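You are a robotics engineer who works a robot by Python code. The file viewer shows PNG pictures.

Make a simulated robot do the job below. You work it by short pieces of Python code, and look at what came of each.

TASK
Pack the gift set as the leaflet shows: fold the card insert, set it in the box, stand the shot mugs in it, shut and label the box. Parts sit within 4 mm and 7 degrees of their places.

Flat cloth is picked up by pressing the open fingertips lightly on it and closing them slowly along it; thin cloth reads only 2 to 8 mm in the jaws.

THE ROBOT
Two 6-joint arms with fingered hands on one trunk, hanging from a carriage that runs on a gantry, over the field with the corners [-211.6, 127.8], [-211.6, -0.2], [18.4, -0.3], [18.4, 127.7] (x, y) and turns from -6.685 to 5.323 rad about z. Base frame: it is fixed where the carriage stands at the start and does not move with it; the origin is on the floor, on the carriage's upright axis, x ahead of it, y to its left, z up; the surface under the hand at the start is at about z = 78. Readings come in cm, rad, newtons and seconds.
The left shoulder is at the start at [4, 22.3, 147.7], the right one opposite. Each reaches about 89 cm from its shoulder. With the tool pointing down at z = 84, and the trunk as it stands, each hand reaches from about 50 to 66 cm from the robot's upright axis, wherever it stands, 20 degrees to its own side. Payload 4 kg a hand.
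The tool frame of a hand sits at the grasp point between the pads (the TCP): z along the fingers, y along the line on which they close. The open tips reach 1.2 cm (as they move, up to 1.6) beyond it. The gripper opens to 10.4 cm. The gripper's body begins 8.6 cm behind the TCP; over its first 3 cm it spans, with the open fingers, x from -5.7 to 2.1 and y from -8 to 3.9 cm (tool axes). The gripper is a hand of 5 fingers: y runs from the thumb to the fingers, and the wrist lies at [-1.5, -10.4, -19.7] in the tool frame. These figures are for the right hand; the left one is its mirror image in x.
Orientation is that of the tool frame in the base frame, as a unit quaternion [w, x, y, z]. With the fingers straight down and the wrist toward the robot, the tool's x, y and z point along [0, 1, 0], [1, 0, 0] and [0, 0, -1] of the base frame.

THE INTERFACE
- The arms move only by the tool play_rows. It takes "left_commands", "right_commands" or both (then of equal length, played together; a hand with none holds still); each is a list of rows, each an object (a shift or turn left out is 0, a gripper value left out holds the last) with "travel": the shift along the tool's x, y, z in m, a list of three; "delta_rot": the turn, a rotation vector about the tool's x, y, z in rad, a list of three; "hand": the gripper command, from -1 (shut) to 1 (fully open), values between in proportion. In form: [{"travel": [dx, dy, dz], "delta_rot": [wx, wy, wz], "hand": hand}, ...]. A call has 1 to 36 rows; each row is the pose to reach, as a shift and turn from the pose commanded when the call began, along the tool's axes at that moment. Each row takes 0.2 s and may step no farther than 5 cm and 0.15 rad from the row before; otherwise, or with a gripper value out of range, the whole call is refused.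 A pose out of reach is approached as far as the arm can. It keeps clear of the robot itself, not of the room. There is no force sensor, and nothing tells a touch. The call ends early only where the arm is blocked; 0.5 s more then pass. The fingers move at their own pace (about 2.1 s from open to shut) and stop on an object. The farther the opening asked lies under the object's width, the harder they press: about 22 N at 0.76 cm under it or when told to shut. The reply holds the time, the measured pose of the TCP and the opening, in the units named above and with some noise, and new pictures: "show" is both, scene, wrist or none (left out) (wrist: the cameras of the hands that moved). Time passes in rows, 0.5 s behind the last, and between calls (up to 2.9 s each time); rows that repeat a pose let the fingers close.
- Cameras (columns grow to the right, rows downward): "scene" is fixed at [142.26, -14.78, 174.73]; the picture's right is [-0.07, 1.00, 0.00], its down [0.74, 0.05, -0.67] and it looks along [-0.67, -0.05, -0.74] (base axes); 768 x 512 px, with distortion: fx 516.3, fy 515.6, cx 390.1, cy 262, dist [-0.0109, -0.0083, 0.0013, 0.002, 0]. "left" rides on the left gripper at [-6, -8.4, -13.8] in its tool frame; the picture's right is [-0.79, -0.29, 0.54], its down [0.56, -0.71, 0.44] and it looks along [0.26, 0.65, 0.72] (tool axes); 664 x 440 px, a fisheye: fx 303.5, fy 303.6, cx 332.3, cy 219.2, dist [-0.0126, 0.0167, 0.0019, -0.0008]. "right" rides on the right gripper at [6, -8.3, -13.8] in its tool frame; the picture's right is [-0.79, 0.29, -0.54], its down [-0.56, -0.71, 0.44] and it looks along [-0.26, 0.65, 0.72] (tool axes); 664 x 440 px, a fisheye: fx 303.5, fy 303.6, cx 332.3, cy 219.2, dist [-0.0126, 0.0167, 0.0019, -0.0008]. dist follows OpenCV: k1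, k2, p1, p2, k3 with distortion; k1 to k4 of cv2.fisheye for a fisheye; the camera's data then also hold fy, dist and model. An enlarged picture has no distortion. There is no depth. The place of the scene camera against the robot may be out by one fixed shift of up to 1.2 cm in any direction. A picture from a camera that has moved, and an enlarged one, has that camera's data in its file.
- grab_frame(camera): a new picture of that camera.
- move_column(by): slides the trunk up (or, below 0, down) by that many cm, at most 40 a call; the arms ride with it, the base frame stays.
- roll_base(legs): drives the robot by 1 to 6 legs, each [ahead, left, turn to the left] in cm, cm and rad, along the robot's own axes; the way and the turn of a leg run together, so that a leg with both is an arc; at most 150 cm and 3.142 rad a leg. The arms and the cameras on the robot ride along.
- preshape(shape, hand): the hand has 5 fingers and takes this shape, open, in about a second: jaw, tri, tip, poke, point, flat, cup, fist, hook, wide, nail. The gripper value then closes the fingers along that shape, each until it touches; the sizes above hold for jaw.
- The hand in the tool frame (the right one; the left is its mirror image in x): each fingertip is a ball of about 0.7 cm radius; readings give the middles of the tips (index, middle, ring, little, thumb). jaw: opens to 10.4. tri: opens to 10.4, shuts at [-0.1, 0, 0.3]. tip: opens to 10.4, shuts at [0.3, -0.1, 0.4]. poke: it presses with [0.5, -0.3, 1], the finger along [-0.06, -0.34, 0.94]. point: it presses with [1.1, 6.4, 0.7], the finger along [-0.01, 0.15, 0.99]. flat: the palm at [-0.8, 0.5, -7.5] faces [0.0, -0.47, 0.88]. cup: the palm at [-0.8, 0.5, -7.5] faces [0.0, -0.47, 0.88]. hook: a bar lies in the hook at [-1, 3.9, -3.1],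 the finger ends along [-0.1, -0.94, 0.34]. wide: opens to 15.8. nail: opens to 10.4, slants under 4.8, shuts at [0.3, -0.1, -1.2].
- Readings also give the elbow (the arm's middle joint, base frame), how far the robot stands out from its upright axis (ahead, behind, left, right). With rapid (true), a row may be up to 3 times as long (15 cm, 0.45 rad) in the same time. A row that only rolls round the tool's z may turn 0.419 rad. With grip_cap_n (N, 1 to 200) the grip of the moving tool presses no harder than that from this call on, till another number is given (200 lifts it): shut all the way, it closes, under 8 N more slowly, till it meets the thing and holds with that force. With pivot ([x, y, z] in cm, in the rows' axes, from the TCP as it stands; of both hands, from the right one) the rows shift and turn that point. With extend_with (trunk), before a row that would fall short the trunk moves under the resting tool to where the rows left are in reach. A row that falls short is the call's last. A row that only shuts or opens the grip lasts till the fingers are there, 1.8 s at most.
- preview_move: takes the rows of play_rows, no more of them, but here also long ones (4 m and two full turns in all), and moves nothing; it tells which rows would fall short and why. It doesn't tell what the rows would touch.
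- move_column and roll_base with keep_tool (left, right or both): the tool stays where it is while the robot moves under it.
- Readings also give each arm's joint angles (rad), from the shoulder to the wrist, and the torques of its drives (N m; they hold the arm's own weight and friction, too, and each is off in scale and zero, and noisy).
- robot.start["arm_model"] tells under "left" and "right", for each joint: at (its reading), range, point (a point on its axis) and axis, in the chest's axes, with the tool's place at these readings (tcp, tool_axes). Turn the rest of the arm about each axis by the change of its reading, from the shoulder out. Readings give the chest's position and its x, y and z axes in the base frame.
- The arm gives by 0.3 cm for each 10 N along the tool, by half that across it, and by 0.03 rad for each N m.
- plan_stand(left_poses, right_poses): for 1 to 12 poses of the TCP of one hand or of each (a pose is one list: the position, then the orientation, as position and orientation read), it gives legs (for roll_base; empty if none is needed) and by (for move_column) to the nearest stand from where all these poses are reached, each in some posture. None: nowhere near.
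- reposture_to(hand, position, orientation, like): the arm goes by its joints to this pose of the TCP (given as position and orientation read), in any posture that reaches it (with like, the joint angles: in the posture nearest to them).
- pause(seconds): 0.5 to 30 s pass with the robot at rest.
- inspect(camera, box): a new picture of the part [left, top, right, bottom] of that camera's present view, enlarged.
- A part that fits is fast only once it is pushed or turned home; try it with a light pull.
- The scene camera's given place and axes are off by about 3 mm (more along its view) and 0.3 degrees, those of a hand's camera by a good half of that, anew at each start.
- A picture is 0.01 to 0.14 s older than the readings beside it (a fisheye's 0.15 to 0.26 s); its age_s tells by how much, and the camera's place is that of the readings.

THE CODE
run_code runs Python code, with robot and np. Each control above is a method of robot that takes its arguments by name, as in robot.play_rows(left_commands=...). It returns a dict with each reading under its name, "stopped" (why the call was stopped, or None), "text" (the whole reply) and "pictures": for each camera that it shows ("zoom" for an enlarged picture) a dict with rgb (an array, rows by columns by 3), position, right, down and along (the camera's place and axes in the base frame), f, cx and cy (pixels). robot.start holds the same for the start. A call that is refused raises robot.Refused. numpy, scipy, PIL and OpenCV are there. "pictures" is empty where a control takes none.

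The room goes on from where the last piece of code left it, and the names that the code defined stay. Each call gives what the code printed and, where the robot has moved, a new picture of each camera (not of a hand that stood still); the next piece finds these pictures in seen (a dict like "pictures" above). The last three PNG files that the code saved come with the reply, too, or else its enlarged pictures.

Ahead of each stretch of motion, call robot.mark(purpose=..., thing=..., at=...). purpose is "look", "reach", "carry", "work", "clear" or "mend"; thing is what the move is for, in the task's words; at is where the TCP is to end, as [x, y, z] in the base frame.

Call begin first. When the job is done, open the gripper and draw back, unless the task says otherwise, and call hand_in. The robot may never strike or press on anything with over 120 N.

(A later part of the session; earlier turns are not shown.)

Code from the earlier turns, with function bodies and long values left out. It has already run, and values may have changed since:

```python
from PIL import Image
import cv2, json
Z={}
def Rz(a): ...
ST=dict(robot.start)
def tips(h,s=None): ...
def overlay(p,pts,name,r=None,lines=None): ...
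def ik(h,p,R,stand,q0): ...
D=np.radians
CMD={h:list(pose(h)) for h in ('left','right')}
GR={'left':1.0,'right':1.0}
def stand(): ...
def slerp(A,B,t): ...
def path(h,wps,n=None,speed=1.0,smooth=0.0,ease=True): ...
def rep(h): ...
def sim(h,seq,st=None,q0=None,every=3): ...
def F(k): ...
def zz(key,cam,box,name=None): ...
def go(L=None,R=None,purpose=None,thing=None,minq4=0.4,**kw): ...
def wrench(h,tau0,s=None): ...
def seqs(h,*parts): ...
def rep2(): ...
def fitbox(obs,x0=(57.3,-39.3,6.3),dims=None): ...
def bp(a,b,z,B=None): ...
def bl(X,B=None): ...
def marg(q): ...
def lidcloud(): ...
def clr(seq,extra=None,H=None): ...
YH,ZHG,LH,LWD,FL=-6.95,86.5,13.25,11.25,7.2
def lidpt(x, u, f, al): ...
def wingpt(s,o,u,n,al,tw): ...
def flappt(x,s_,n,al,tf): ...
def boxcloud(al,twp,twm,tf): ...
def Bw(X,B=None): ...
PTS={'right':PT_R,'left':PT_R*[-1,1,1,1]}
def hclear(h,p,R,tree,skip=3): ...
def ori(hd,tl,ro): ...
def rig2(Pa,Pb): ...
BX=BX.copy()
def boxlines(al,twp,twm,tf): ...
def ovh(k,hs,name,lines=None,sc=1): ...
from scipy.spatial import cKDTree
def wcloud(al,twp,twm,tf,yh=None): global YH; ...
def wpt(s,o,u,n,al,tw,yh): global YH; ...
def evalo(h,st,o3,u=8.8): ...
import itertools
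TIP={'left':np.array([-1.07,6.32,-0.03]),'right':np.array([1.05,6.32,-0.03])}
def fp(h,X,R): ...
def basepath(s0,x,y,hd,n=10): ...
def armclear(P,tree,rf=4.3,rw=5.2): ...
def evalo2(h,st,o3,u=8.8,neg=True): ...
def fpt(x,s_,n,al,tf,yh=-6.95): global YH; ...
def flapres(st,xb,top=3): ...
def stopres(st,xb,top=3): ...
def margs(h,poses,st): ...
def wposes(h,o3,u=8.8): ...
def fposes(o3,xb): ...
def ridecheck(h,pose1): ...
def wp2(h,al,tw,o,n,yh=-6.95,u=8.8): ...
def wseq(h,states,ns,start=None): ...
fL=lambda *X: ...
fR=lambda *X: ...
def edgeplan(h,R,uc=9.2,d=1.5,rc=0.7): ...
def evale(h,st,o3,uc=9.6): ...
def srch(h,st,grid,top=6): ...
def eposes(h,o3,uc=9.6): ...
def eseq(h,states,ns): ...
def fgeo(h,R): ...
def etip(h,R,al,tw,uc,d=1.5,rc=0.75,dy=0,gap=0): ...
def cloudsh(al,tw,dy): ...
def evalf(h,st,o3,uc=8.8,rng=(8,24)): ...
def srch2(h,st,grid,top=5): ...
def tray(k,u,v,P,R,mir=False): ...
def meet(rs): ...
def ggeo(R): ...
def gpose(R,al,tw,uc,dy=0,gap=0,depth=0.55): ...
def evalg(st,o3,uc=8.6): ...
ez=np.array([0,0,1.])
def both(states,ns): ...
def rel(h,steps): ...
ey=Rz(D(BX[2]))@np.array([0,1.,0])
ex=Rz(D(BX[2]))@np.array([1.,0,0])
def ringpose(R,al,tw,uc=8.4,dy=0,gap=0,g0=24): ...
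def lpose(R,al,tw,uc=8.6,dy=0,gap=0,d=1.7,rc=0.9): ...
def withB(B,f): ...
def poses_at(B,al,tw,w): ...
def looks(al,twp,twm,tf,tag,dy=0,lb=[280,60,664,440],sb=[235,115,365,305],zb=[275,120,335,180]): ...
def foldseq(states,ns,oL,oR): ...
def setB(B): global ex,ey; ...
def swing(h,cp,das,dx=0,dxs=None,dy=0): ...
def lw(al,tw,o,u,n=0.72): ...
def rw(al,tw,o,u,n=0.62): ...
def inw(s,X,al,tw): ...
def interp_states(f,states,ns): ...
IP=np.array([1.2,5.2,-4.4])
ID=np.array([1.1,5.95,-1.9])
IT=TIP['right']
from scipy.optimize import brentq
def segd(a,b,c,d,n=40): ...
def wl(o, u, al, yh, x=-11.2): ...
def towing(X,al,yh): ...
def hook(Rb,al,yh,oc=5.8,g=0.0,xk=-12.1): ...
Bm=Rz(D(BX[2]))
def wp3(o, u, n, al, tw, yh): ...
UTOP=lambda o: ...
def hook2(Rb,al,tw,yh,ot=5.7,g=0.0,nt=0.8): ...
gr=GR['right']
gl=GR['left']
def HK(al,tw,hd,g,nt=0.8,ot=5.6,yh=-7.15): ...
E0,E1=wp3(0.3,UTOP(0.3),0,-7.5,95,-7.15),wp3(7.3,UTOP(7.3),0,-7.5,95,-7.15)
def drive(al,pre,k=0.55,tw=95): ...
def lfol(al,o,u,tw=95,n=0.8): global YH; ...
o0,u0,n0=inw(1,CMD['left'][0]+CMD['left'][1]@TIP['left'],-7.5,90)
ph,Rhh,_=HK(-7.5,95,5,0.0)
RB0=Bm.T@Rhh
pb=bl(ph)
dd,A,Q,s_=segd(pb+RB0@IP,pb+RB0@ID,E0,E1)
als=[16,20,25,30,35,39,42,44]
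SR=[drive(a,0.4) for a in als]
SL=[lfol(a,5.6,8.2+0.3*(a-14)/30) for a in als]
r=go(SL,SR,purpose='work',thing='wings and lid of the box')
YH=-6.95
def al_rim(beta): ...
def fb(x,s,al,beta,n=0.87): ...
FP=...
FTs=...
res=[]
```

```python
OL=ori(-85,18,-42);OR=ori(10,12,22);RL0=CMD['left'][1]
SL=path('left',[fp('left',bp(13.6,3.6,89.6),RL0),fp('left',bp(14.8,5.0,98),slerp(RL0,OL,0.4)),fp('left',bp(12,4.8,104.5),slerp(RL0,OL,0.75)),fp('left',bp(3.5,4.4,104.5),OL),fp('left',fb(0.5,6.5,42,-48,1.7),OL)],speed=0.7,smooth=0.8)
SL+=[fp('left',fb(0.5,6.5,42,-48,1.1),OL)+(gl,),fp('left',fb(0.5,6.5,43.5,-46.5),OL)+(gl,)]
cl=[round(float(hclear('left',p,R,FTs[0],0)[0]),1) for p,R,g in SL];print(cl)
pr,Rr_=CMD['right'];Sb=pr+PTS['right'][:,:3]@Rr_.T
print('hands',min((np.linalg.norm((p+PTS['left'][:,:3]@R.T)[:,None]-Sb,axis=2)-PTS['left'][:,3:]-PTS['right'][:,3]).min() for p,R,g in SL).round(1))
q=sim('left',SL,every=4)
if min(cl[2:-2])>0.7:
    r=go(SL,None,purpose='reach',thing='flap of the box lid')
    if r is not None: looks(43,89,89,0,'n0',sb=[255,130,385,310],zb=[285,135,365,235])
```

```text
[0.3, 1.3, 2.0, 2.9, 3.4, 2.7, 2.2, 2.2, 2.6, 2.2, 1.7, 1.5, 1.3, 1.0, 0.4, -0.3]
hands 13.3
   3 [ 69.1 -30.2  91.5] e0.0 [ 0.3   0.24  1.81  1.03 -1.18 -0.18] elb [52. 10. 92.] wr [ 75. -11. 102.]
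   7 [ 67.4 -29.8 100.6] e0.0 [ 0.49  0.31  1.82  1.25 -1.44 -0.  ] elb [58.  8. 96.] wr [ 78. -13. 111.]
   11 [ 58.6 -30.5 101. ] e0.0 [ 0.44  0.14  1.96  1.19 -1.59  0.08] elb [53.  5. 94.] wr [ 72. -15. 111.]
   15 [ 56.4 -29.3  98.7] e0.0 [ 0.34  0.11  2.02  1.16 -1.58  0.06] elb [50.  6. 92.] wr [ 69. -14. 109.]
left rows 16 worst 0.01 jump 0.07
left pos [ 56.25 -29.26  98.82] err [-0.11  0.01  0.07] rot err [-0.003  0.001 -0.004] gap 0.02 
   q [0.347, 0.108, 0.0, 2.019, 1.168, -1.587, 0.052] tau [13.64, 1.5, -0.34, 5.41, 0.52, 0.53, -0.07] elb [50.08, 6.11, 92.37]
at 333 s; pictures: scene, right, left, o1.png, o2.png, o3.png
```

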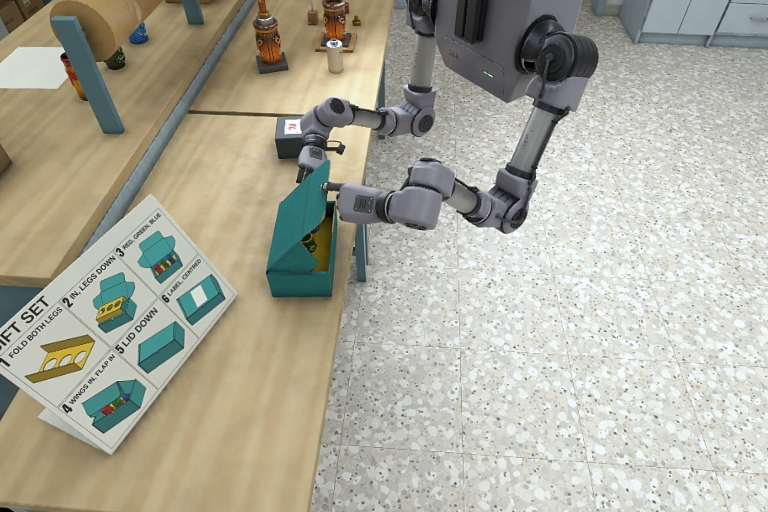

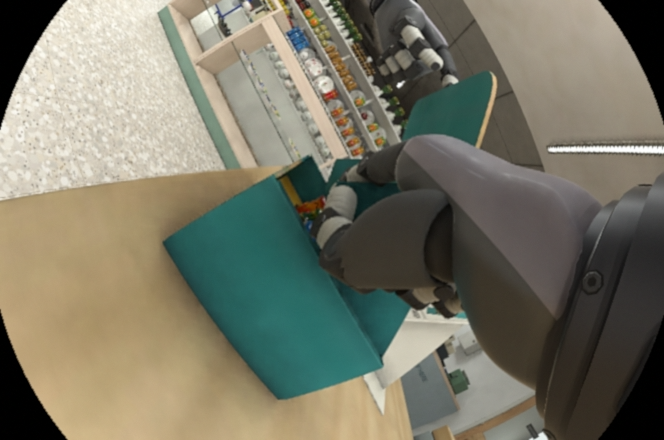

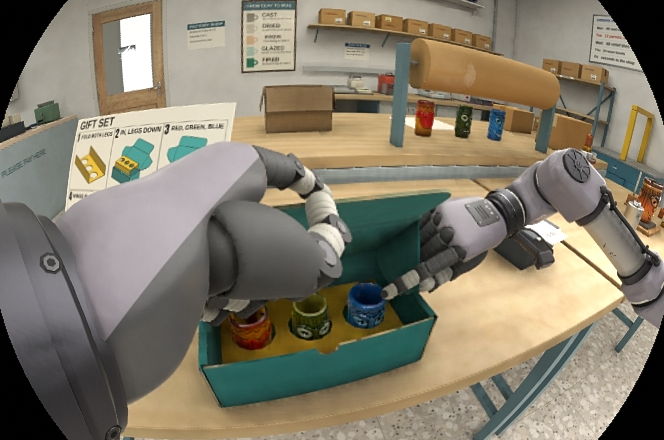

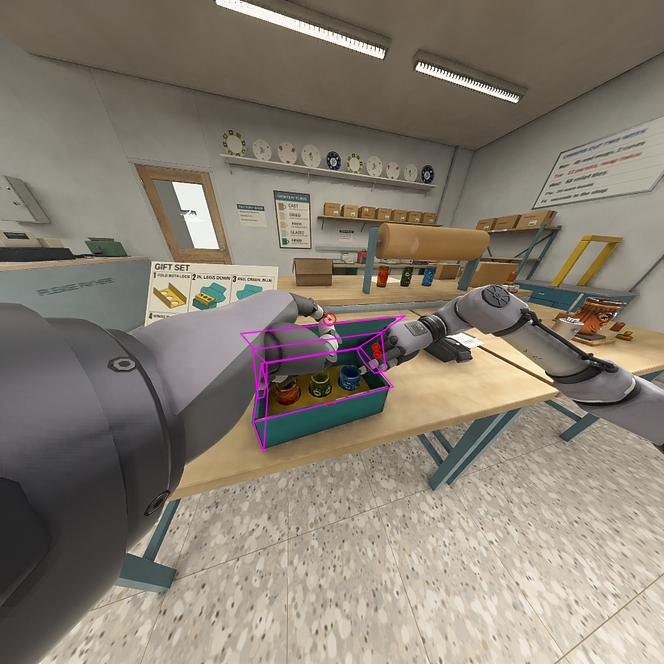

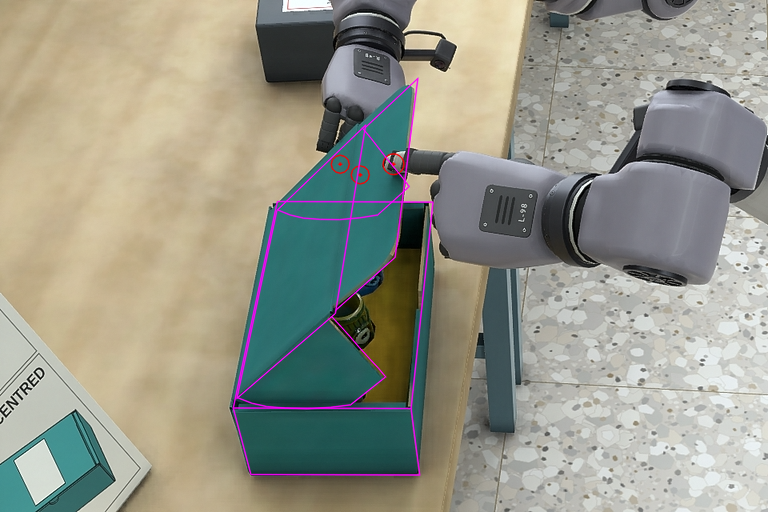

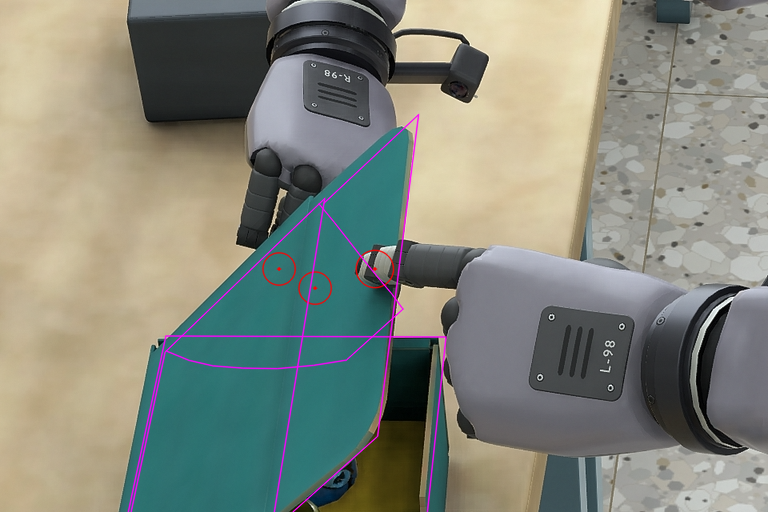

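```python
p0,R0=CMD['right'];it0=bl(p0+R0@IT);print(it0)
SR=seqs('right',([(p0-0.4*ex+0.6*ey+0.45*ez,R0)],dict(n=1)),([(p0-3.0*ex+1.6*ey+3.0*ez,R0),fp('right',bp(-14.5,4.0,94.5),slerp(R0,OR,0.15)),fp('right',bp(-15,-2.5,95),slerp(R0,OR,0.55)),fp('right',bp(-9,-6.5,93),slerp(R0,OR,0.9)),fp('right',bp(-1.5,-5.2,90),OR),fp('right',bp(-1.5,-5.2,88.0),OR)],dict(speed=0.7,smooth=0.7)))
als=[43.5]*6+[45,49,55,61,67,73,79,84,87.5,89]
als+=[89]*(len(SR)-len(als))
SL=[fp('left',fb(0.5,6.5-0.4*(a-43.5)/45.5,a,a-90),OL)+(gl,) for a in als]
out=[]
for (p,R,g),a in zip(SR,als):
    T=cKDTree(wcloud(a,90,90,0,-6.95));out.append(round(float(hclear('right',p,R,T,0)[0]),1))
print(len(SR),len(SL),out);q=sim('right',SR,every=3)
qq=np.array(ST['right_joint angles']);ms=[]
for p,R,g in SR: qq,e,P=ik('right',p,R,stand(),qq);ms.append(round(float(marg(qq)),2))
print(ms)
```

```text
[-7.33174292  3.38306477 88.69594118]
18 18 [0.0, 0.3, 0.4, 0.4, 1.7, 2.5, 2.7, 3.3, 4.5, 5.2, 5.4, 5.6, 5.6, 4.9, 4.0, 2.9, 1.7, 0.8]
   2 [ 41.2 -40.6  88.4] e0.0 [-0.03  0.01  2.18  0.92 -1.26 -1.22] elb [  5. -16.  89.] wr [ 22. -41.  99.]
   5 [ 36.3 -42.2  91.9] e0.0 [ 0.01  0.29  2.27  1.07 -1.3  -0.88] elb [ -1. -23.  90.] wr [ 18. -45. 104.]
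   8 [ 35.9 -46.3  92.5] e0.0 [ 0.22  0.38  2.07  1.22 -1.46 -0.69] elb [  0. -30.  93.] wr [ 20. -52. 107.]
   11 [ 39.6 -49.2  91.6] e0.0 [ 0.46  0.24  1.74  1.16 -1.69 -0.63] elb [  9. -33.  95.] wr [ 26. -58. 107.]
   14 [ 45.7 -49.2  89.5] e0.0 [ 0.63  0.08  1.42  1.   -1.73 -0.66] elb [ 16. -33.  98.] wr [ 33. -60. 105.]
   17 [ 49.  -48.4  86.3] e0.0 [ 0.68  0.01  1.23  0.92 -1.66 -0.74] elb [ 19. -33.  99.] wr [ 37. -59. 101.]
right rows 18 worst 0.02 jump 0.13
[0.35, 0.33, 0.27, 0.21, 0.17, 0.18, 0.23, 0.3, 0.38, 0.41, 0.33, 0.26, 0.22, 0.21, 0.22, 0.24, 0.27, 0.29]
at 333 s; pictures: none, as the robot has not moved
```

```python
SR=seqs('right',([(p0-0.4*ex+0.7*ey+0.5*ez,R0)],dict(n=1)),([(p0-2.8*ex+2.0*ey+3.3*ez,R0),fp('right',bp(-14.5,4.3,94.8),slerp(R0,OR,0.15)),fp('right',bp(-15,-2.5,95),slerp(R0,OR,0.55)),fp('right',bp(-9,-6.5,93),slerp(R0,OR,0.9)),fp('right',bp(-1.5,-5.2,90),OR),fp('right',bp(-1.5,-5.2,88.0),OR)],dict(n=17,smooth=0.7)))
r=go(SL,SR,purpose='work',thing='lid of the box')
def looks2(al,tf,tag,sb=[250,160,390,310],rb=[120,60,480,420],lb=[200,100,540,440]):
    zz(tag+'s','scene',sb);zz(tag+'r','right',rb);zz(tag+'l','left',lb);Ls=[L for i,L in enumerate(boxlines(al,90,90,tf)) if i not in(2,3)]
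    for i,k in enumerate('lrs'): overlay(F(tag+k),[tips(h)[0] for h in('left','right')],'o%d.png'%(i+1),r=0.7,lines=Ls)
if r is not None: looks2(89,0,'n1')
```

```text
left pos [ 55.92 -22.95  85.19] err [-0.01 -0.03  0.16] rot err [-0.003  0.001 -0.004] gap 9.62 
   q [0.07, 0.244, 0.0, 1.913, 1.306, -1.368, -0.276] tau [10.01, 3.08, -0.38, 6.11, 0.23, 0.29, -0.06] elb [47.44, 15.76, 90.83]
right pos [ 48.95 -48.42  86.25] err [-0.   -0.02 -0.02] rot err [-0.003 -0.002  0.   ] gap 9.59 
   q [0.674, 0.007, 0.0, 1.248, 0.927, -1.665, -0.73] tau [19.64, 0.14, 0.04, 7.38, 0.42, 0.38, 0.06] elb [19.08, -32.83, 98.38]
at 337 s; pictures: scene, right, left, o1.png, o2.png, o3.png
```

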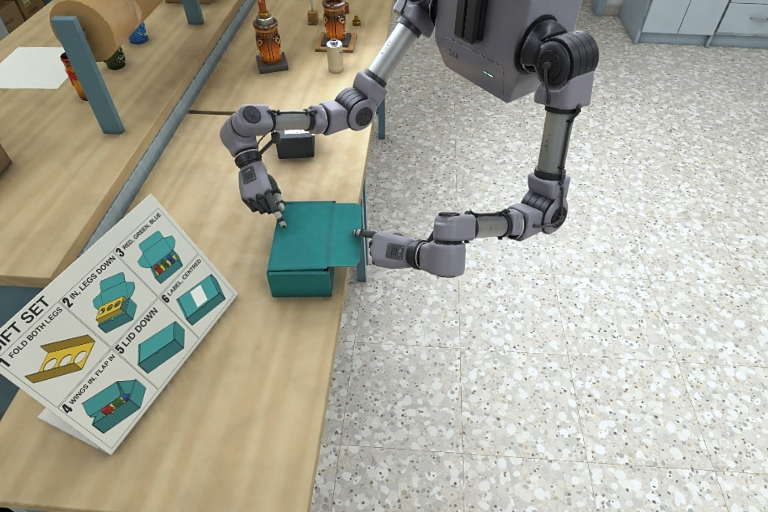

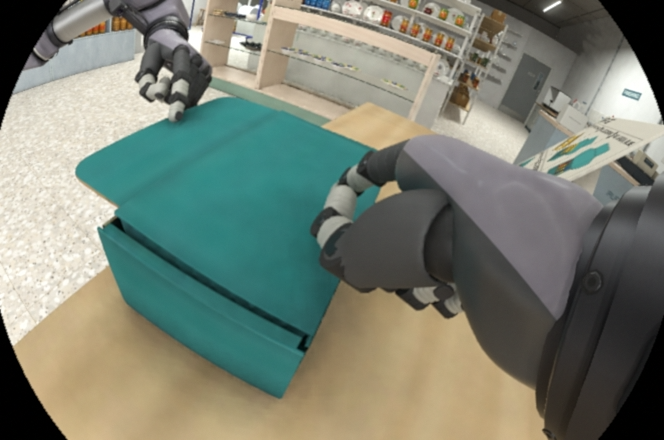

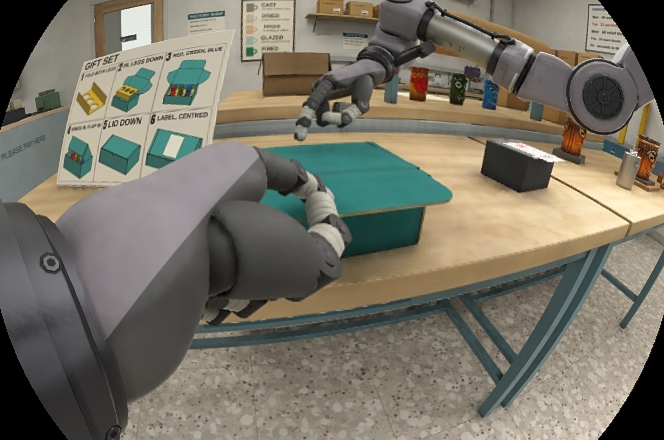

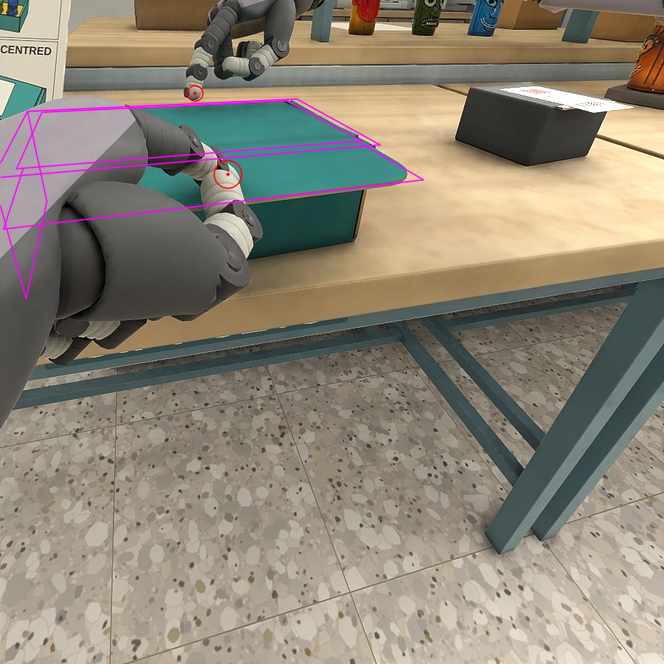

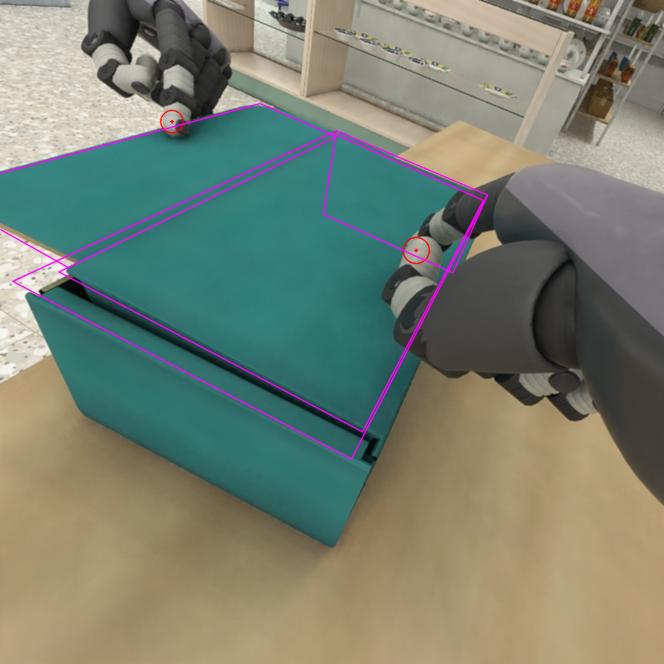

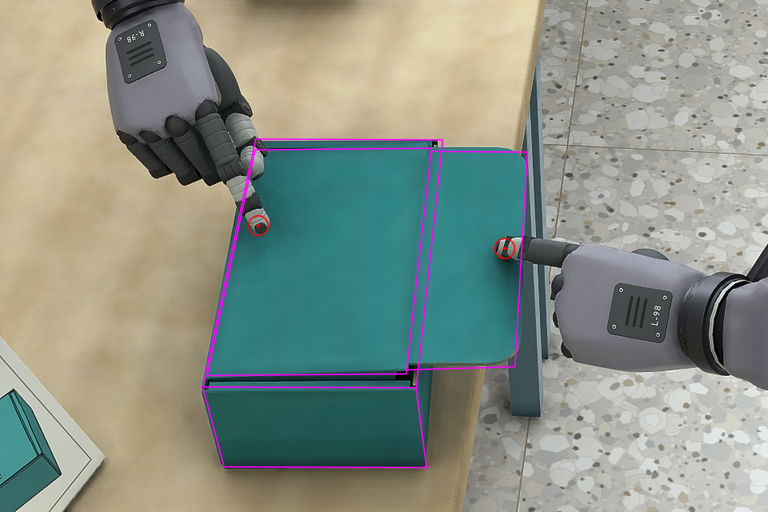

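```python
setB([BX[0],BX[1]-0.12,BX[2]])
fR=lambda *X: fp('right',bp(*X),OR)+(gr,)
bs=[0,0,5,12,21,31,41,50,56,59];ss=np.interp(bs,[0,59],[6.2,5.7])
SL=[(CMD['left'][0],OL,gl)]*2+[fp('left',fb(0.5,s,al_rim(b),b,0.8),OL)+(gl,) for b,s in zip(bs[2:],ss[2:])]
SR=[fR(-1.5,-5.15,87.35),fR(-1.5,-5.15,86.95)]+[fR(-1.5,-5.15,86.95+1.8*np.cos(D(al_rim(b)))) for b in bs[2:]]
tauL0=np.array(ST['left_joint torques']);tauR0=np.array(ST['right_joint torques'])
r=go(SL,SR,purpose='work',thing='flap of the box lid')
if r is not None: looks2(al_rim(59),90+59-al_rim(59),'n2');print(wrench('right',tauR0))
```

```text
left pos [ 56.27 -25.59  81.32] err [0.17 0.02 0.2 ] rot err [-0.018 -0.001 -0.004] gap 0.0 
   q [0.124, 0.161, 0.0, 1.742, 1.265, -1.36, -0.41] tau [9.12, 2.13, -0.42, 4.44, -0.72, 0.22, -0.07] elb [46.19, 12.71, 89.92]
right pos [ 48.98 -48.37  85.45] err [ 0.03  0.1  -0.01] rot err [-0.003 -0.002  0.   ] gap 9.59 
   q [0.672, 0.009, 0.0, 1.222, 0.925, -1.648, -0.752] tau [19.45, -0.33, 0.07, 7.48, 0.44, 0.27, 0.07] elb [19.22, -32.91, 98.51]
[-0.04  0.77  0.18 -0.05  0.03 -0.  ]
at 339 s; pictures: scene, right, left, o1.png, o2.png, o3.png
```

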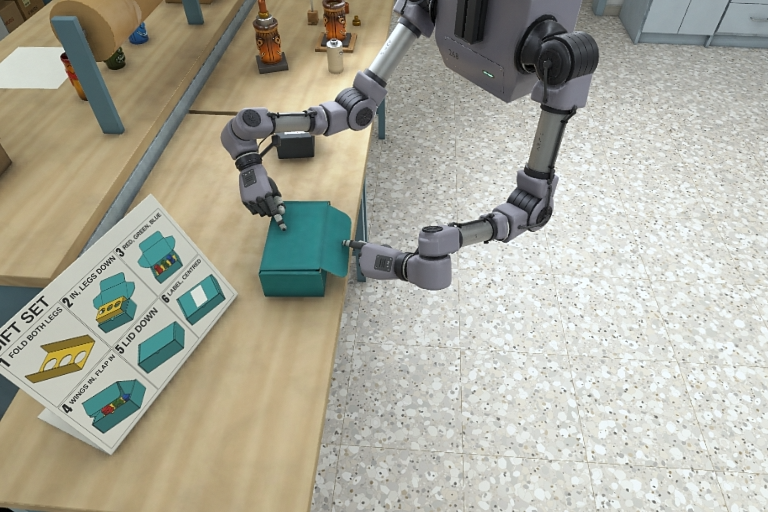

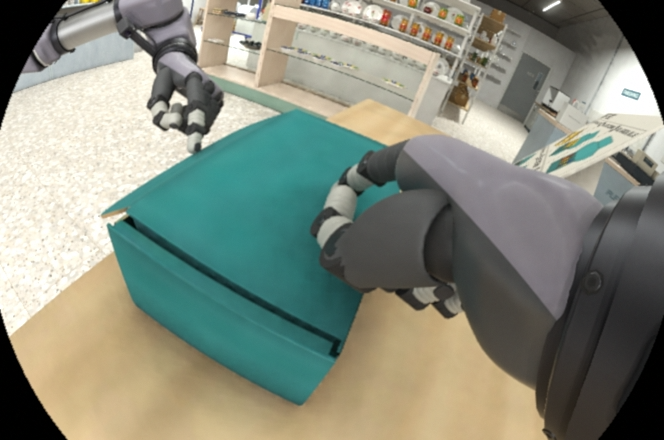

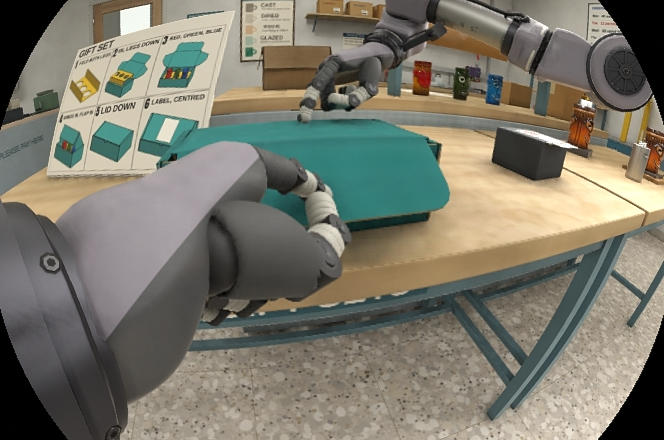

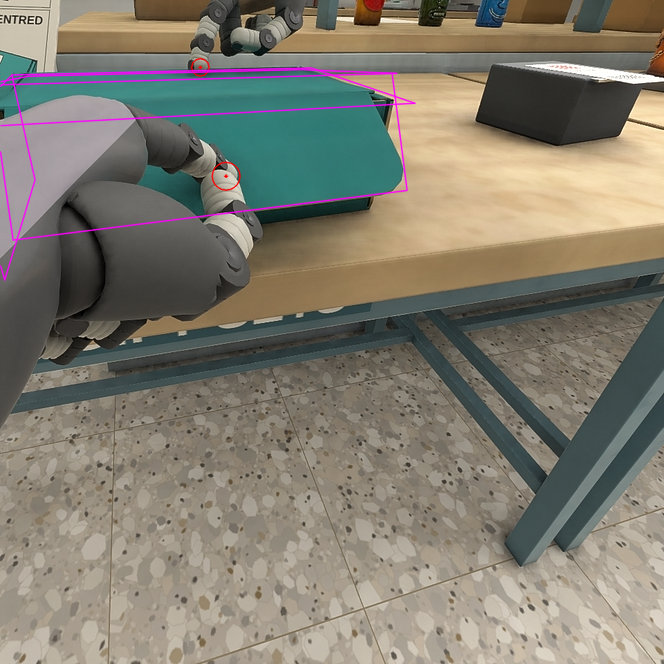

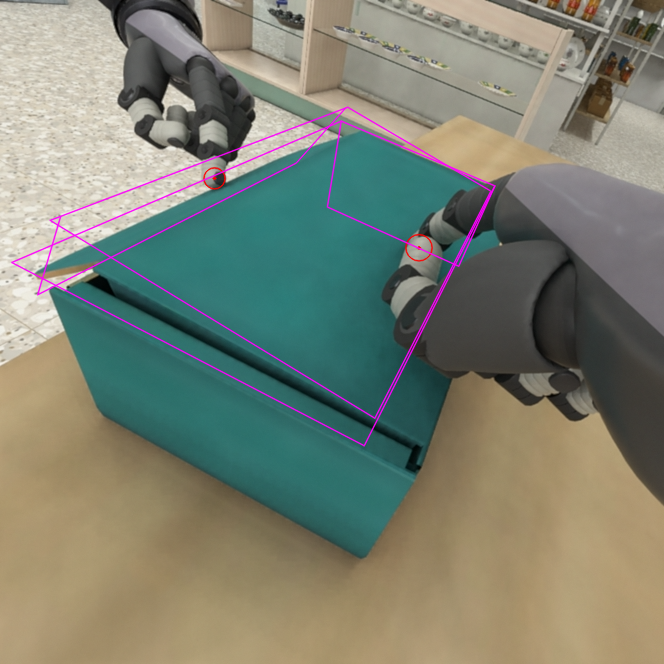

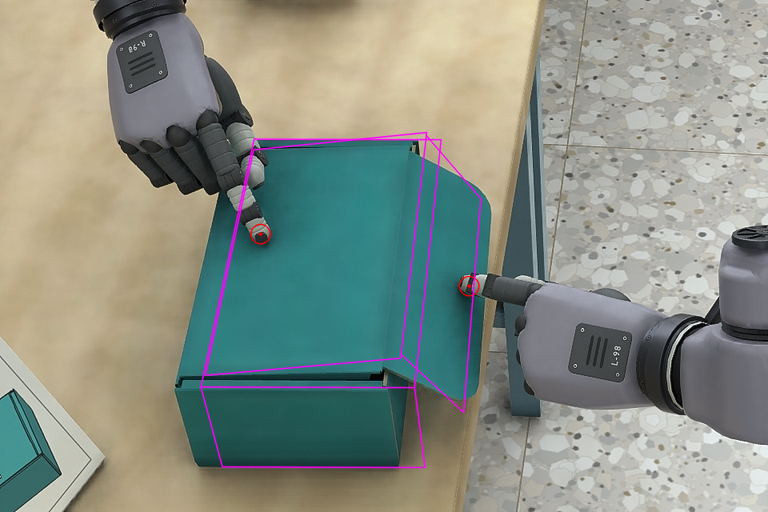

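```python
zz('n2a','scene',[300,255,360,300],'x1.png');zz('n2b','right',[90,190,170,270],'x2.png');zz('n2c','left',[380,100,470,230],'x3.png')
obs=[('n2s',(1,-1,0),196,466),('n2s',(1,1,0),399,467),('n2s',(-1,1,1),419,141),('n2s',(1,-1,1),175,389),('n2s',(1,1,1),386,388),('n2r',(-1,1,0),101,414),('n2r',(-1,-1,0),365,558),('n2r',(-1,1,1),50,289),('n2r',(-1,-1,1),417,474)]
x=fitbox(obs,(56,-42.9,4),[24.7,14.1,8.3]);setB(x)
print([bl(tips(h)[0]).round(2) for h in('left','right')])
```

```text
[ 56.01 -43.01   4.09] [ 0.6 -0.   0.2 -0.9 -2.9 -0.4 -0.8 -1.1  2.   0.4  1.2  0.2 -2.4 -0.2
  1.8 -0.5 -1.8  1.1]
[array([ 0.71, 11.59, 84.16]), array([-1.48, -3.16, 87.18])]
at 339 s; pictures: x1.png, x2.png, x3.png
```

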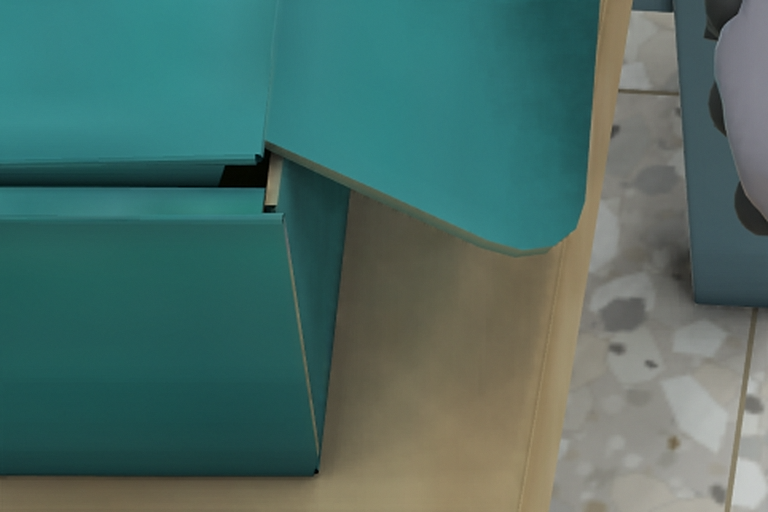

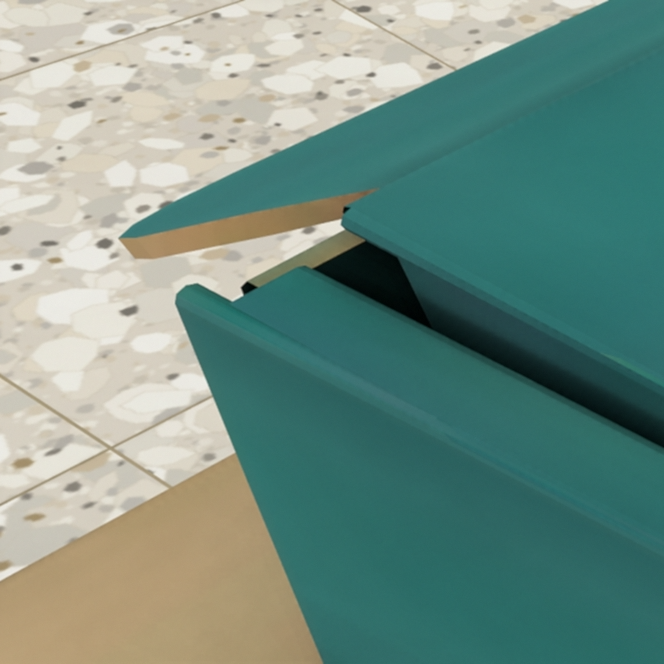

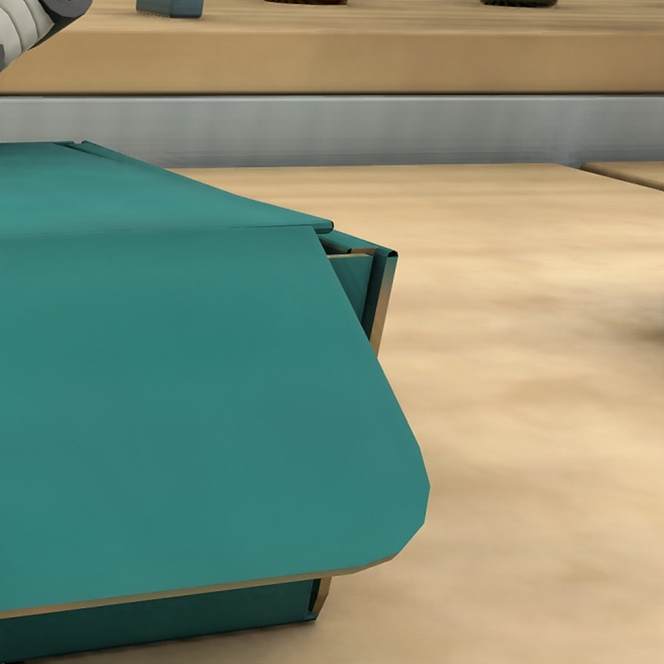

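```python
B1=BX[:3].copy();dB=np.array([1.0,2.2,0])
SR=path('right',[fR(-1.5,-4.0,88.3)[:2],fR(-1.5,-8.9,88.2)[:2],fR(-1.3,-9.0,85.3)[:2],fR(-1.2,-7.9,85.1)[:2]],speed=0.6,smooth=0.5)
n0=len(SR);SL=[(CMD['left'][0],OL,gl)]*n0
bs=[35,39,45,51,56,60,63];ss=np.interp(bs,[35,63],[5.85,5.45]);ts=[0,0.12,0.35,0.58,0.78,0.92,1]
for b,s,t in zip(bs,ss,ts):
    B=B1+dB*t
    SL.append(withB(B,lambda:fp('left',fb(0.6,s,al_rim(b),b,0.62),OL))+(gl,));SR.append(withB(B,lambda:fR(-1.2,-7.55,85.1)))
T=cKDTree(wcloud(88,90,90,37,-6.95));print([round(float(hclear('right',p,R,T,0)[0]),1) for p,R,g in SR[:n0]],(SL[n0][0]-CMD['left'][0]).round(2))
r=go(SL,SR,purpose='work',thing='flap of the box lid')
if r is not None:
    setB(B1+dB);looks2(al_rim(63),90+63-al_rim(63),'n3');print(wrench('right',tauR0))
```

```text
[0.5, 0.9, 1.1, 1.2, 1.2, 0.9, 0.2] [ 0.04 -0.16  0.56]
left pos [ 57.33 -25.7   81.48] err [0.02 0.16 0.01] rot err [-0.009 -0.    -0.01 ] gap 9.61 
   q [0.152, 0.182, 0.0, 1.71, 1.281, -1.368, -0.41] tau [12.73, 1.45, -0.34, 6.08, 0.34, 1.57, 0.01] elb [47.36, 12.49, 90.2]
right pos [ 50.47 -51.01  83.57] err [-0.05 -0.58  0.2 ] rot err [-0.004 -0.003 -0.021] gap 0.0 
   q [0.78, 0.016, 0.0, 0.969, 0.923, -1.545, -0.859] tau [16.64, -6.07, 0.06, 6.1, 1.83, -1.74, -0.06] elb [20.45, -34.94, 100.98]
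[-0.8  11.83  0.35 -0.31 -0.05  0.34]
at 342 s; pictures: scene, right, left, o1.png, o2.png, o3.png
```

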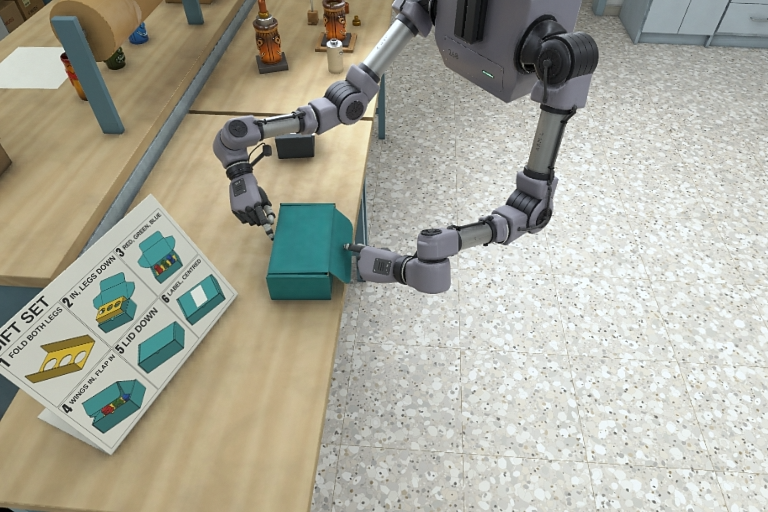

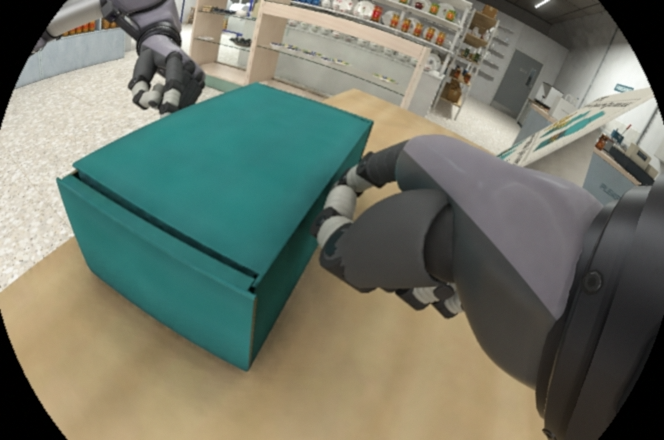

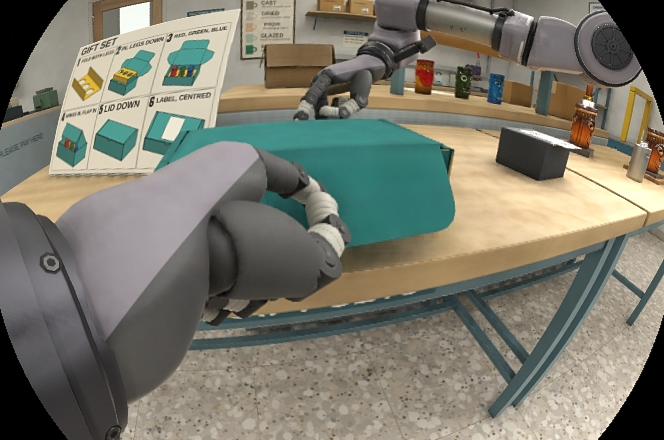

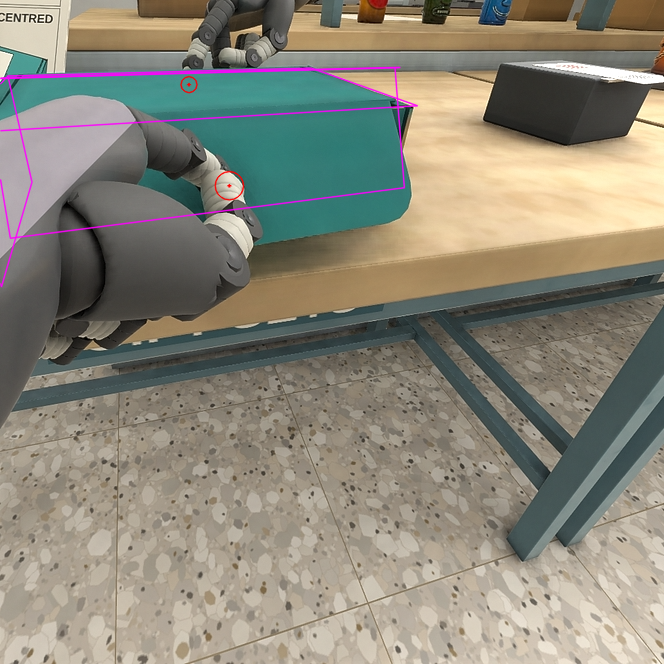

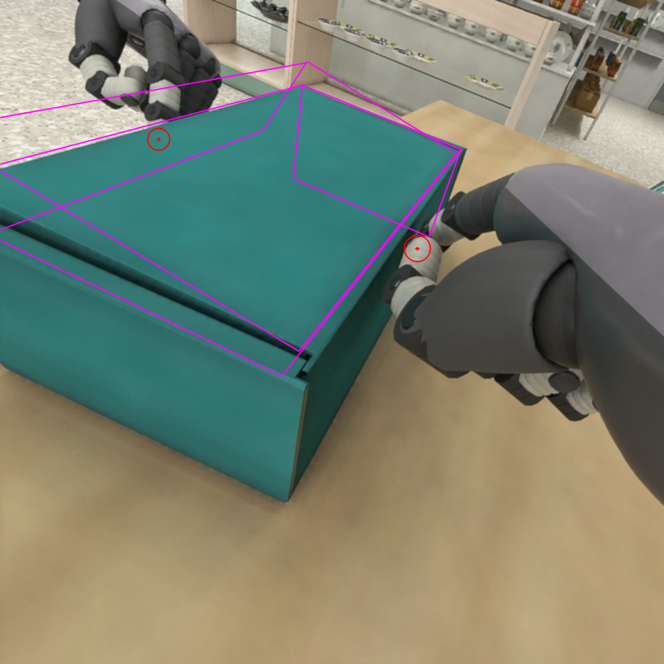

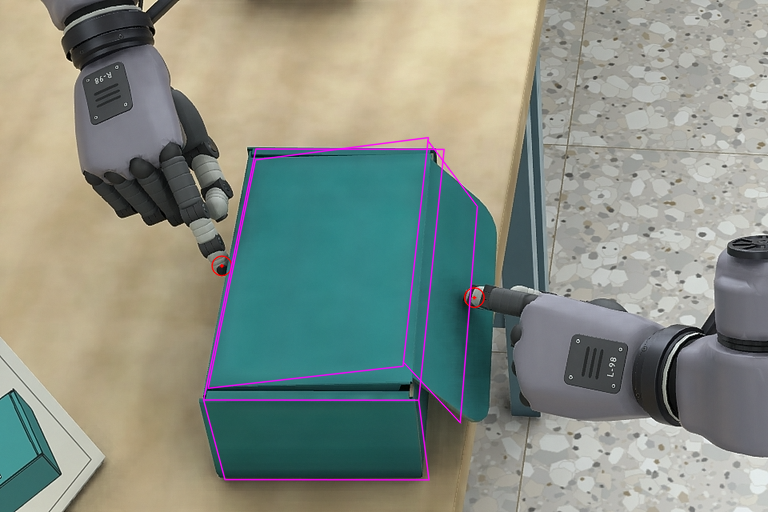

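```python
zz('p0s','scene',[250,160,390,310],'a1.png'); zz('p0l','left',[200,100,540,440],'a2.png'); zz('p0r','right',[120,60,480,420],'a3.png')
rep('left');rep('right');print(bl(tips('left')).round(2));print(bl(tips('right')).round(2))
```

```text
left pos [ 57.33 -25.7   81.48] err [0.02 0.16 0.01] rot err [-0.009 -0.    -0.01 ] gap 9.61 
   q [0.152, 0.182, 0.0, 1.71, 1.281, -1.368, -0.41] tau [12.73, 1.45, -0.34, 6.08, 0.34, 1.57, 0.01] elb [47.36, 12.49, 90.2]
right pos [ 50.47 -51.01  83.57] err [-0.05 -0.58  0.2 ] rot err [-0.004 -0.003 -0.021] gap 0.0 
   q [0.78, 0.016, 0.0, 0.969, 0.923, -1.545, -0.859] tau [16.64, -6.07, 0.06, 6.1, 1.83, -1.74, -0.06] elb [20.45, -34.94, 100.98]
[[ 0.5   9.87 83.96]
 [ 5.97 16.89 84.61]
 [ 7.56 16.97 83.88]
 [ 9.02 16.94 83.11]
 [ 1.92 13.08 85.51]]
[[ -1.3   -8.15  85.31]
 [ -8.78 -12.86  88.24]
 [ -8.79 -14.57  88.02]
 [ -8.73 -16.34  87.91]
 [ -4.91  -8.81  87.35]]
at 342 s; pictures: a1.png, a2.png, a3.png
```

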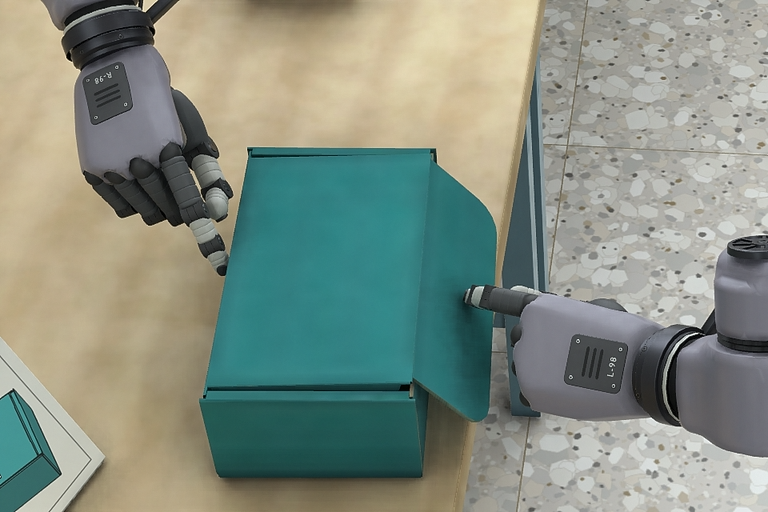

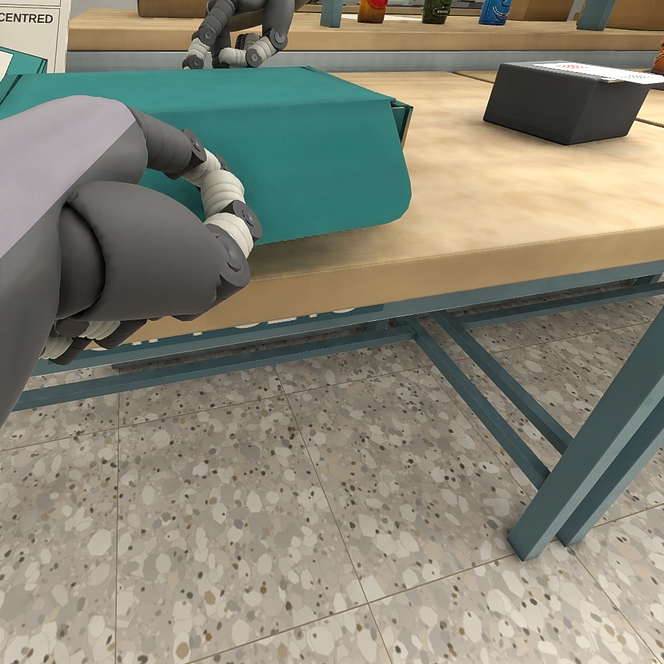

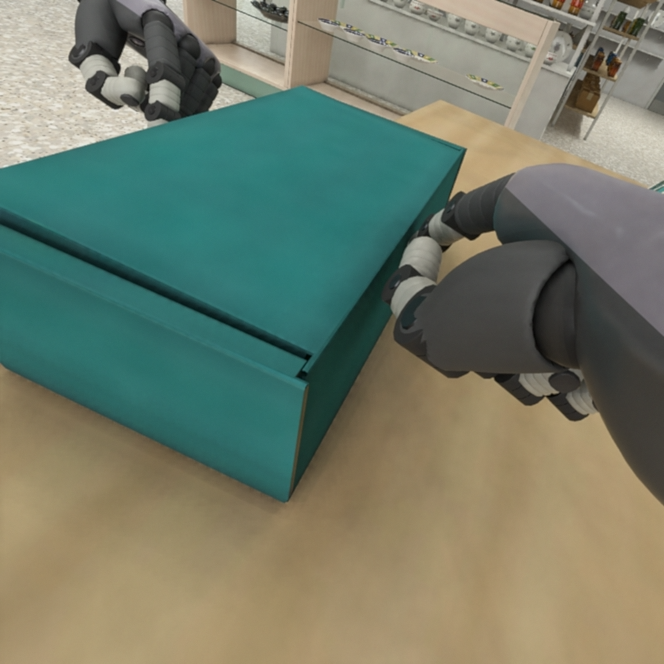

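```python
zz('p0a','scene',[300,262,400,308],'a1.png'); zz('p0b','scene',[310,190,400,240],'a2.png'); zz('p0c','left',[300,100,460,240],'a3.png')
```

```text
at 342 s; pictures: a1.png, a2.png, a3.png
```

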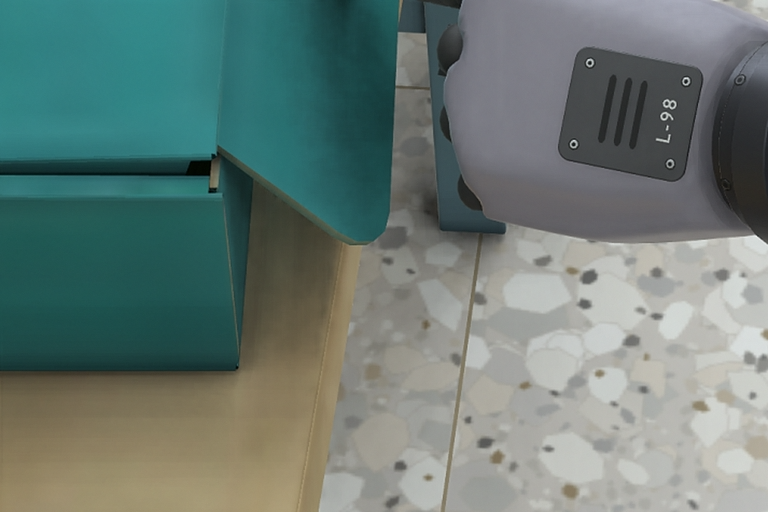

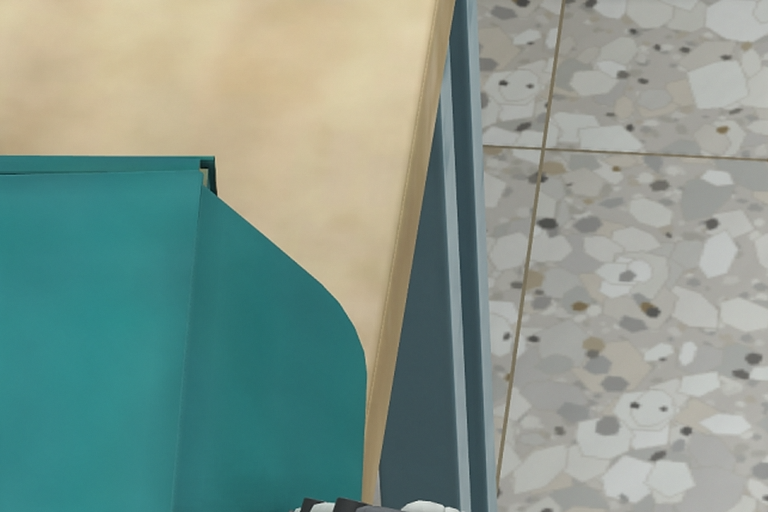

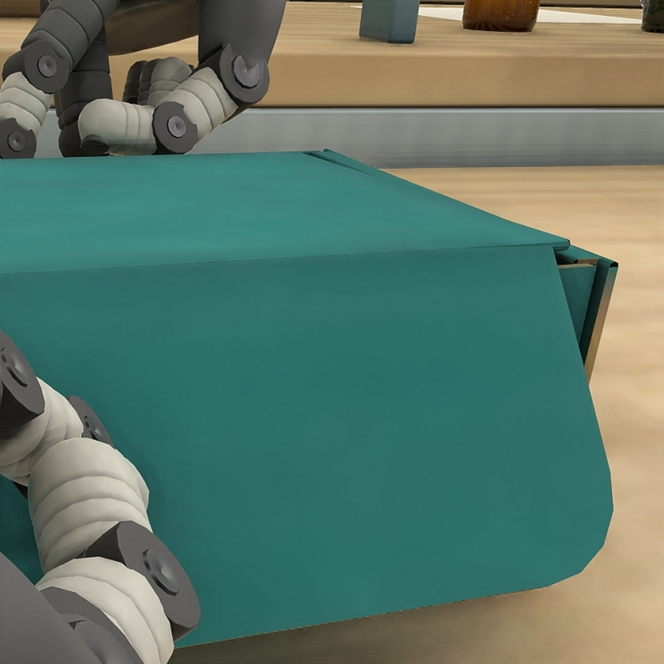

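```python
x=fitbox([('p0s',(1,-1,0),217,478),('p0s',(1,1,0),422,476),('p0s',(1,-1,1),200,399),('p0s',(-1,-1,1),248,148.5),('p0s',(-1,1,1),437,149),('p0a',(1,1,0),238,370),('p0a',(1,1,1),223,193),('p0b',(-1,1,1),215,156),('p0r',(-1,-1,0),288,502),('p0r',(-1,-1,1),305,379),('p0r',(1,-1,1),466,149),('p0c',(-1,1,1),618,262)],BX[:3],[24.7,14.1,8.3])
print([k for k in Z.keys()][-70:])
p,R=CMD['left'];d=R@np.array([0.01,0.15,0.99]);print('finger dir',(d@Rz(D(BX[2]))).round(2),TIP['left'])
print(np.round(PTS['left'],2))
print(gl,gr,GR,YH,ZHG,LH,FL,LWD)
```

```text
[ 56.96 -41.33   4.84] [ 2.9  1.5  1.8  1.6 -1.9  2.8 -1.4  2.7 -2.6  0.4  1.8  0.1 -2.2  0.9
 -1.6  1.5 -5.1  0.3 -1.8  5.3 -2.9  5.1 -2.4 -0.8]
['g2z', 'i1l', 'i1s', 'i2l', 'j0s', 'j0l', 'j0r', 'j1s', 'j1l', 'k0l', 'k0s', 'k0w', 'k1l', 'k1s', 'k1z', 'k2l', 'k2s', 'k2z', 'k3l', 'k3s', 'k3z', 'k3a', 'k3b', 'k3c', 'k4l', 'k4s', 'k4z', 'k4b', 'k4c', 'k4a', 'k5l', 'k5s', 'k5z', 'k6l', 'k6s', 'k6z', 'k6a', 'k6b', 'k6c', 'k6d', 'm0s', 'm0l', 'm0r', 'm1l', 'm1s', 'm1z', 'm2l', 'm2s', 'm2z', 'n0l', 'n0s', 'n0z', 'n1s', 'n1r', 'n1l', 'n2s', 'n2r', 'n2l', 'n2a', 'n2b', 'n2c', 'n3s', 'n3r', 'n3l', 'p0s', 'p0l', 'p0r', 'p0a', 'p0b', 'p0c']
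finger dir [-0.65 -0.38 -0.66] [-1.15  6.29  0.  ]
[[ -1.15   6.29   0.     0.7 ]
 [ -1.08   6.15  -1.     0.75]
 [ -1.1    6.    -2.     0.85]
 [ -1.1    5.7   -3.3    0.85]
 [ -1.2    5.2   -4.4    1.  ]
 [ -1.1    4.2   -6.6    1.  ]
 [ -1.1    3.    -8.6    1.1 ]
 [  1.2    2.3   -3.05   0.95]
 [  1.05  -0.4   -3.7    0.9 ]
 [  1.1    2.55  -5.52   0.95]
 [  3.     1.55  -3.45   0.95]
 [  2.8   -0.9   -4.3    0.9 ]
 [  3.1    2.02  -5.72   0.95]
 [  4.8    0.85  -4.35   0.95]
 [  4.5   -1.1   -5.1    0.9 ]
 [  4.95   1.27  -6.28   0.95]
 [ -1.87   3.09  -2.71   0.72]
 [ -1.5    0.8   -2.6    1.05]
 [ -1.1   -1.7   -4.     1.3 ]
 [ -0.    -3.3   -7.     2.2 ]
 [ -0.5    1.5   -9.5    1.8 ]
 [ -0.5   -1.5  -12.     2.3 ]
 [  2.     1.5   -9.5    1.8 ]
 [  2.    -1.5  -12.     2.3 ]
 [  4.     1.5   -9.5    1.8 ]
 [  4.    -1.5  -12.     2.3 ]
 [  1.    -5.   -14.5    4.  ]
 [  1.   -10.   -21.     5.  ]
 [ -6.5   -9.   -15.     2.2 ]
 [ -6.   -12.   -20.     4.5 ]]
-0.5569620253164558 0.07692307692307687 {'left': -0.5569620253164558, 'right': 0.07692307692307687} -6.95 86.5 13.25 7.2 11.25
at 342 s; pictures: none, as the robot has not moved
```

```python
ks=['m2l','n0l','n1l','n2l','k6l','n1s']
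ims=[cv2.resize(F(k)['rgb'],(500,500)) for k in ks]
Image.fromarray(np.vstack([np.hstack(ims[:3]),np.hstack(ims[3:])])).save('a1.png')
ks=['m2s','n0s','n1s','n2s','n3s','k6s']
ims=[cv2.resize(F(k)['rgb'],(600,400)) for k in ks]
Image.fromarray(np.vstack([np.hstack(ims[:2]),np.hstack(ims[2:4]),np.hstack(ims[4:])])).save('a2.png')
```

```text
at 342 s; pictures: a1.png, a2.png
```

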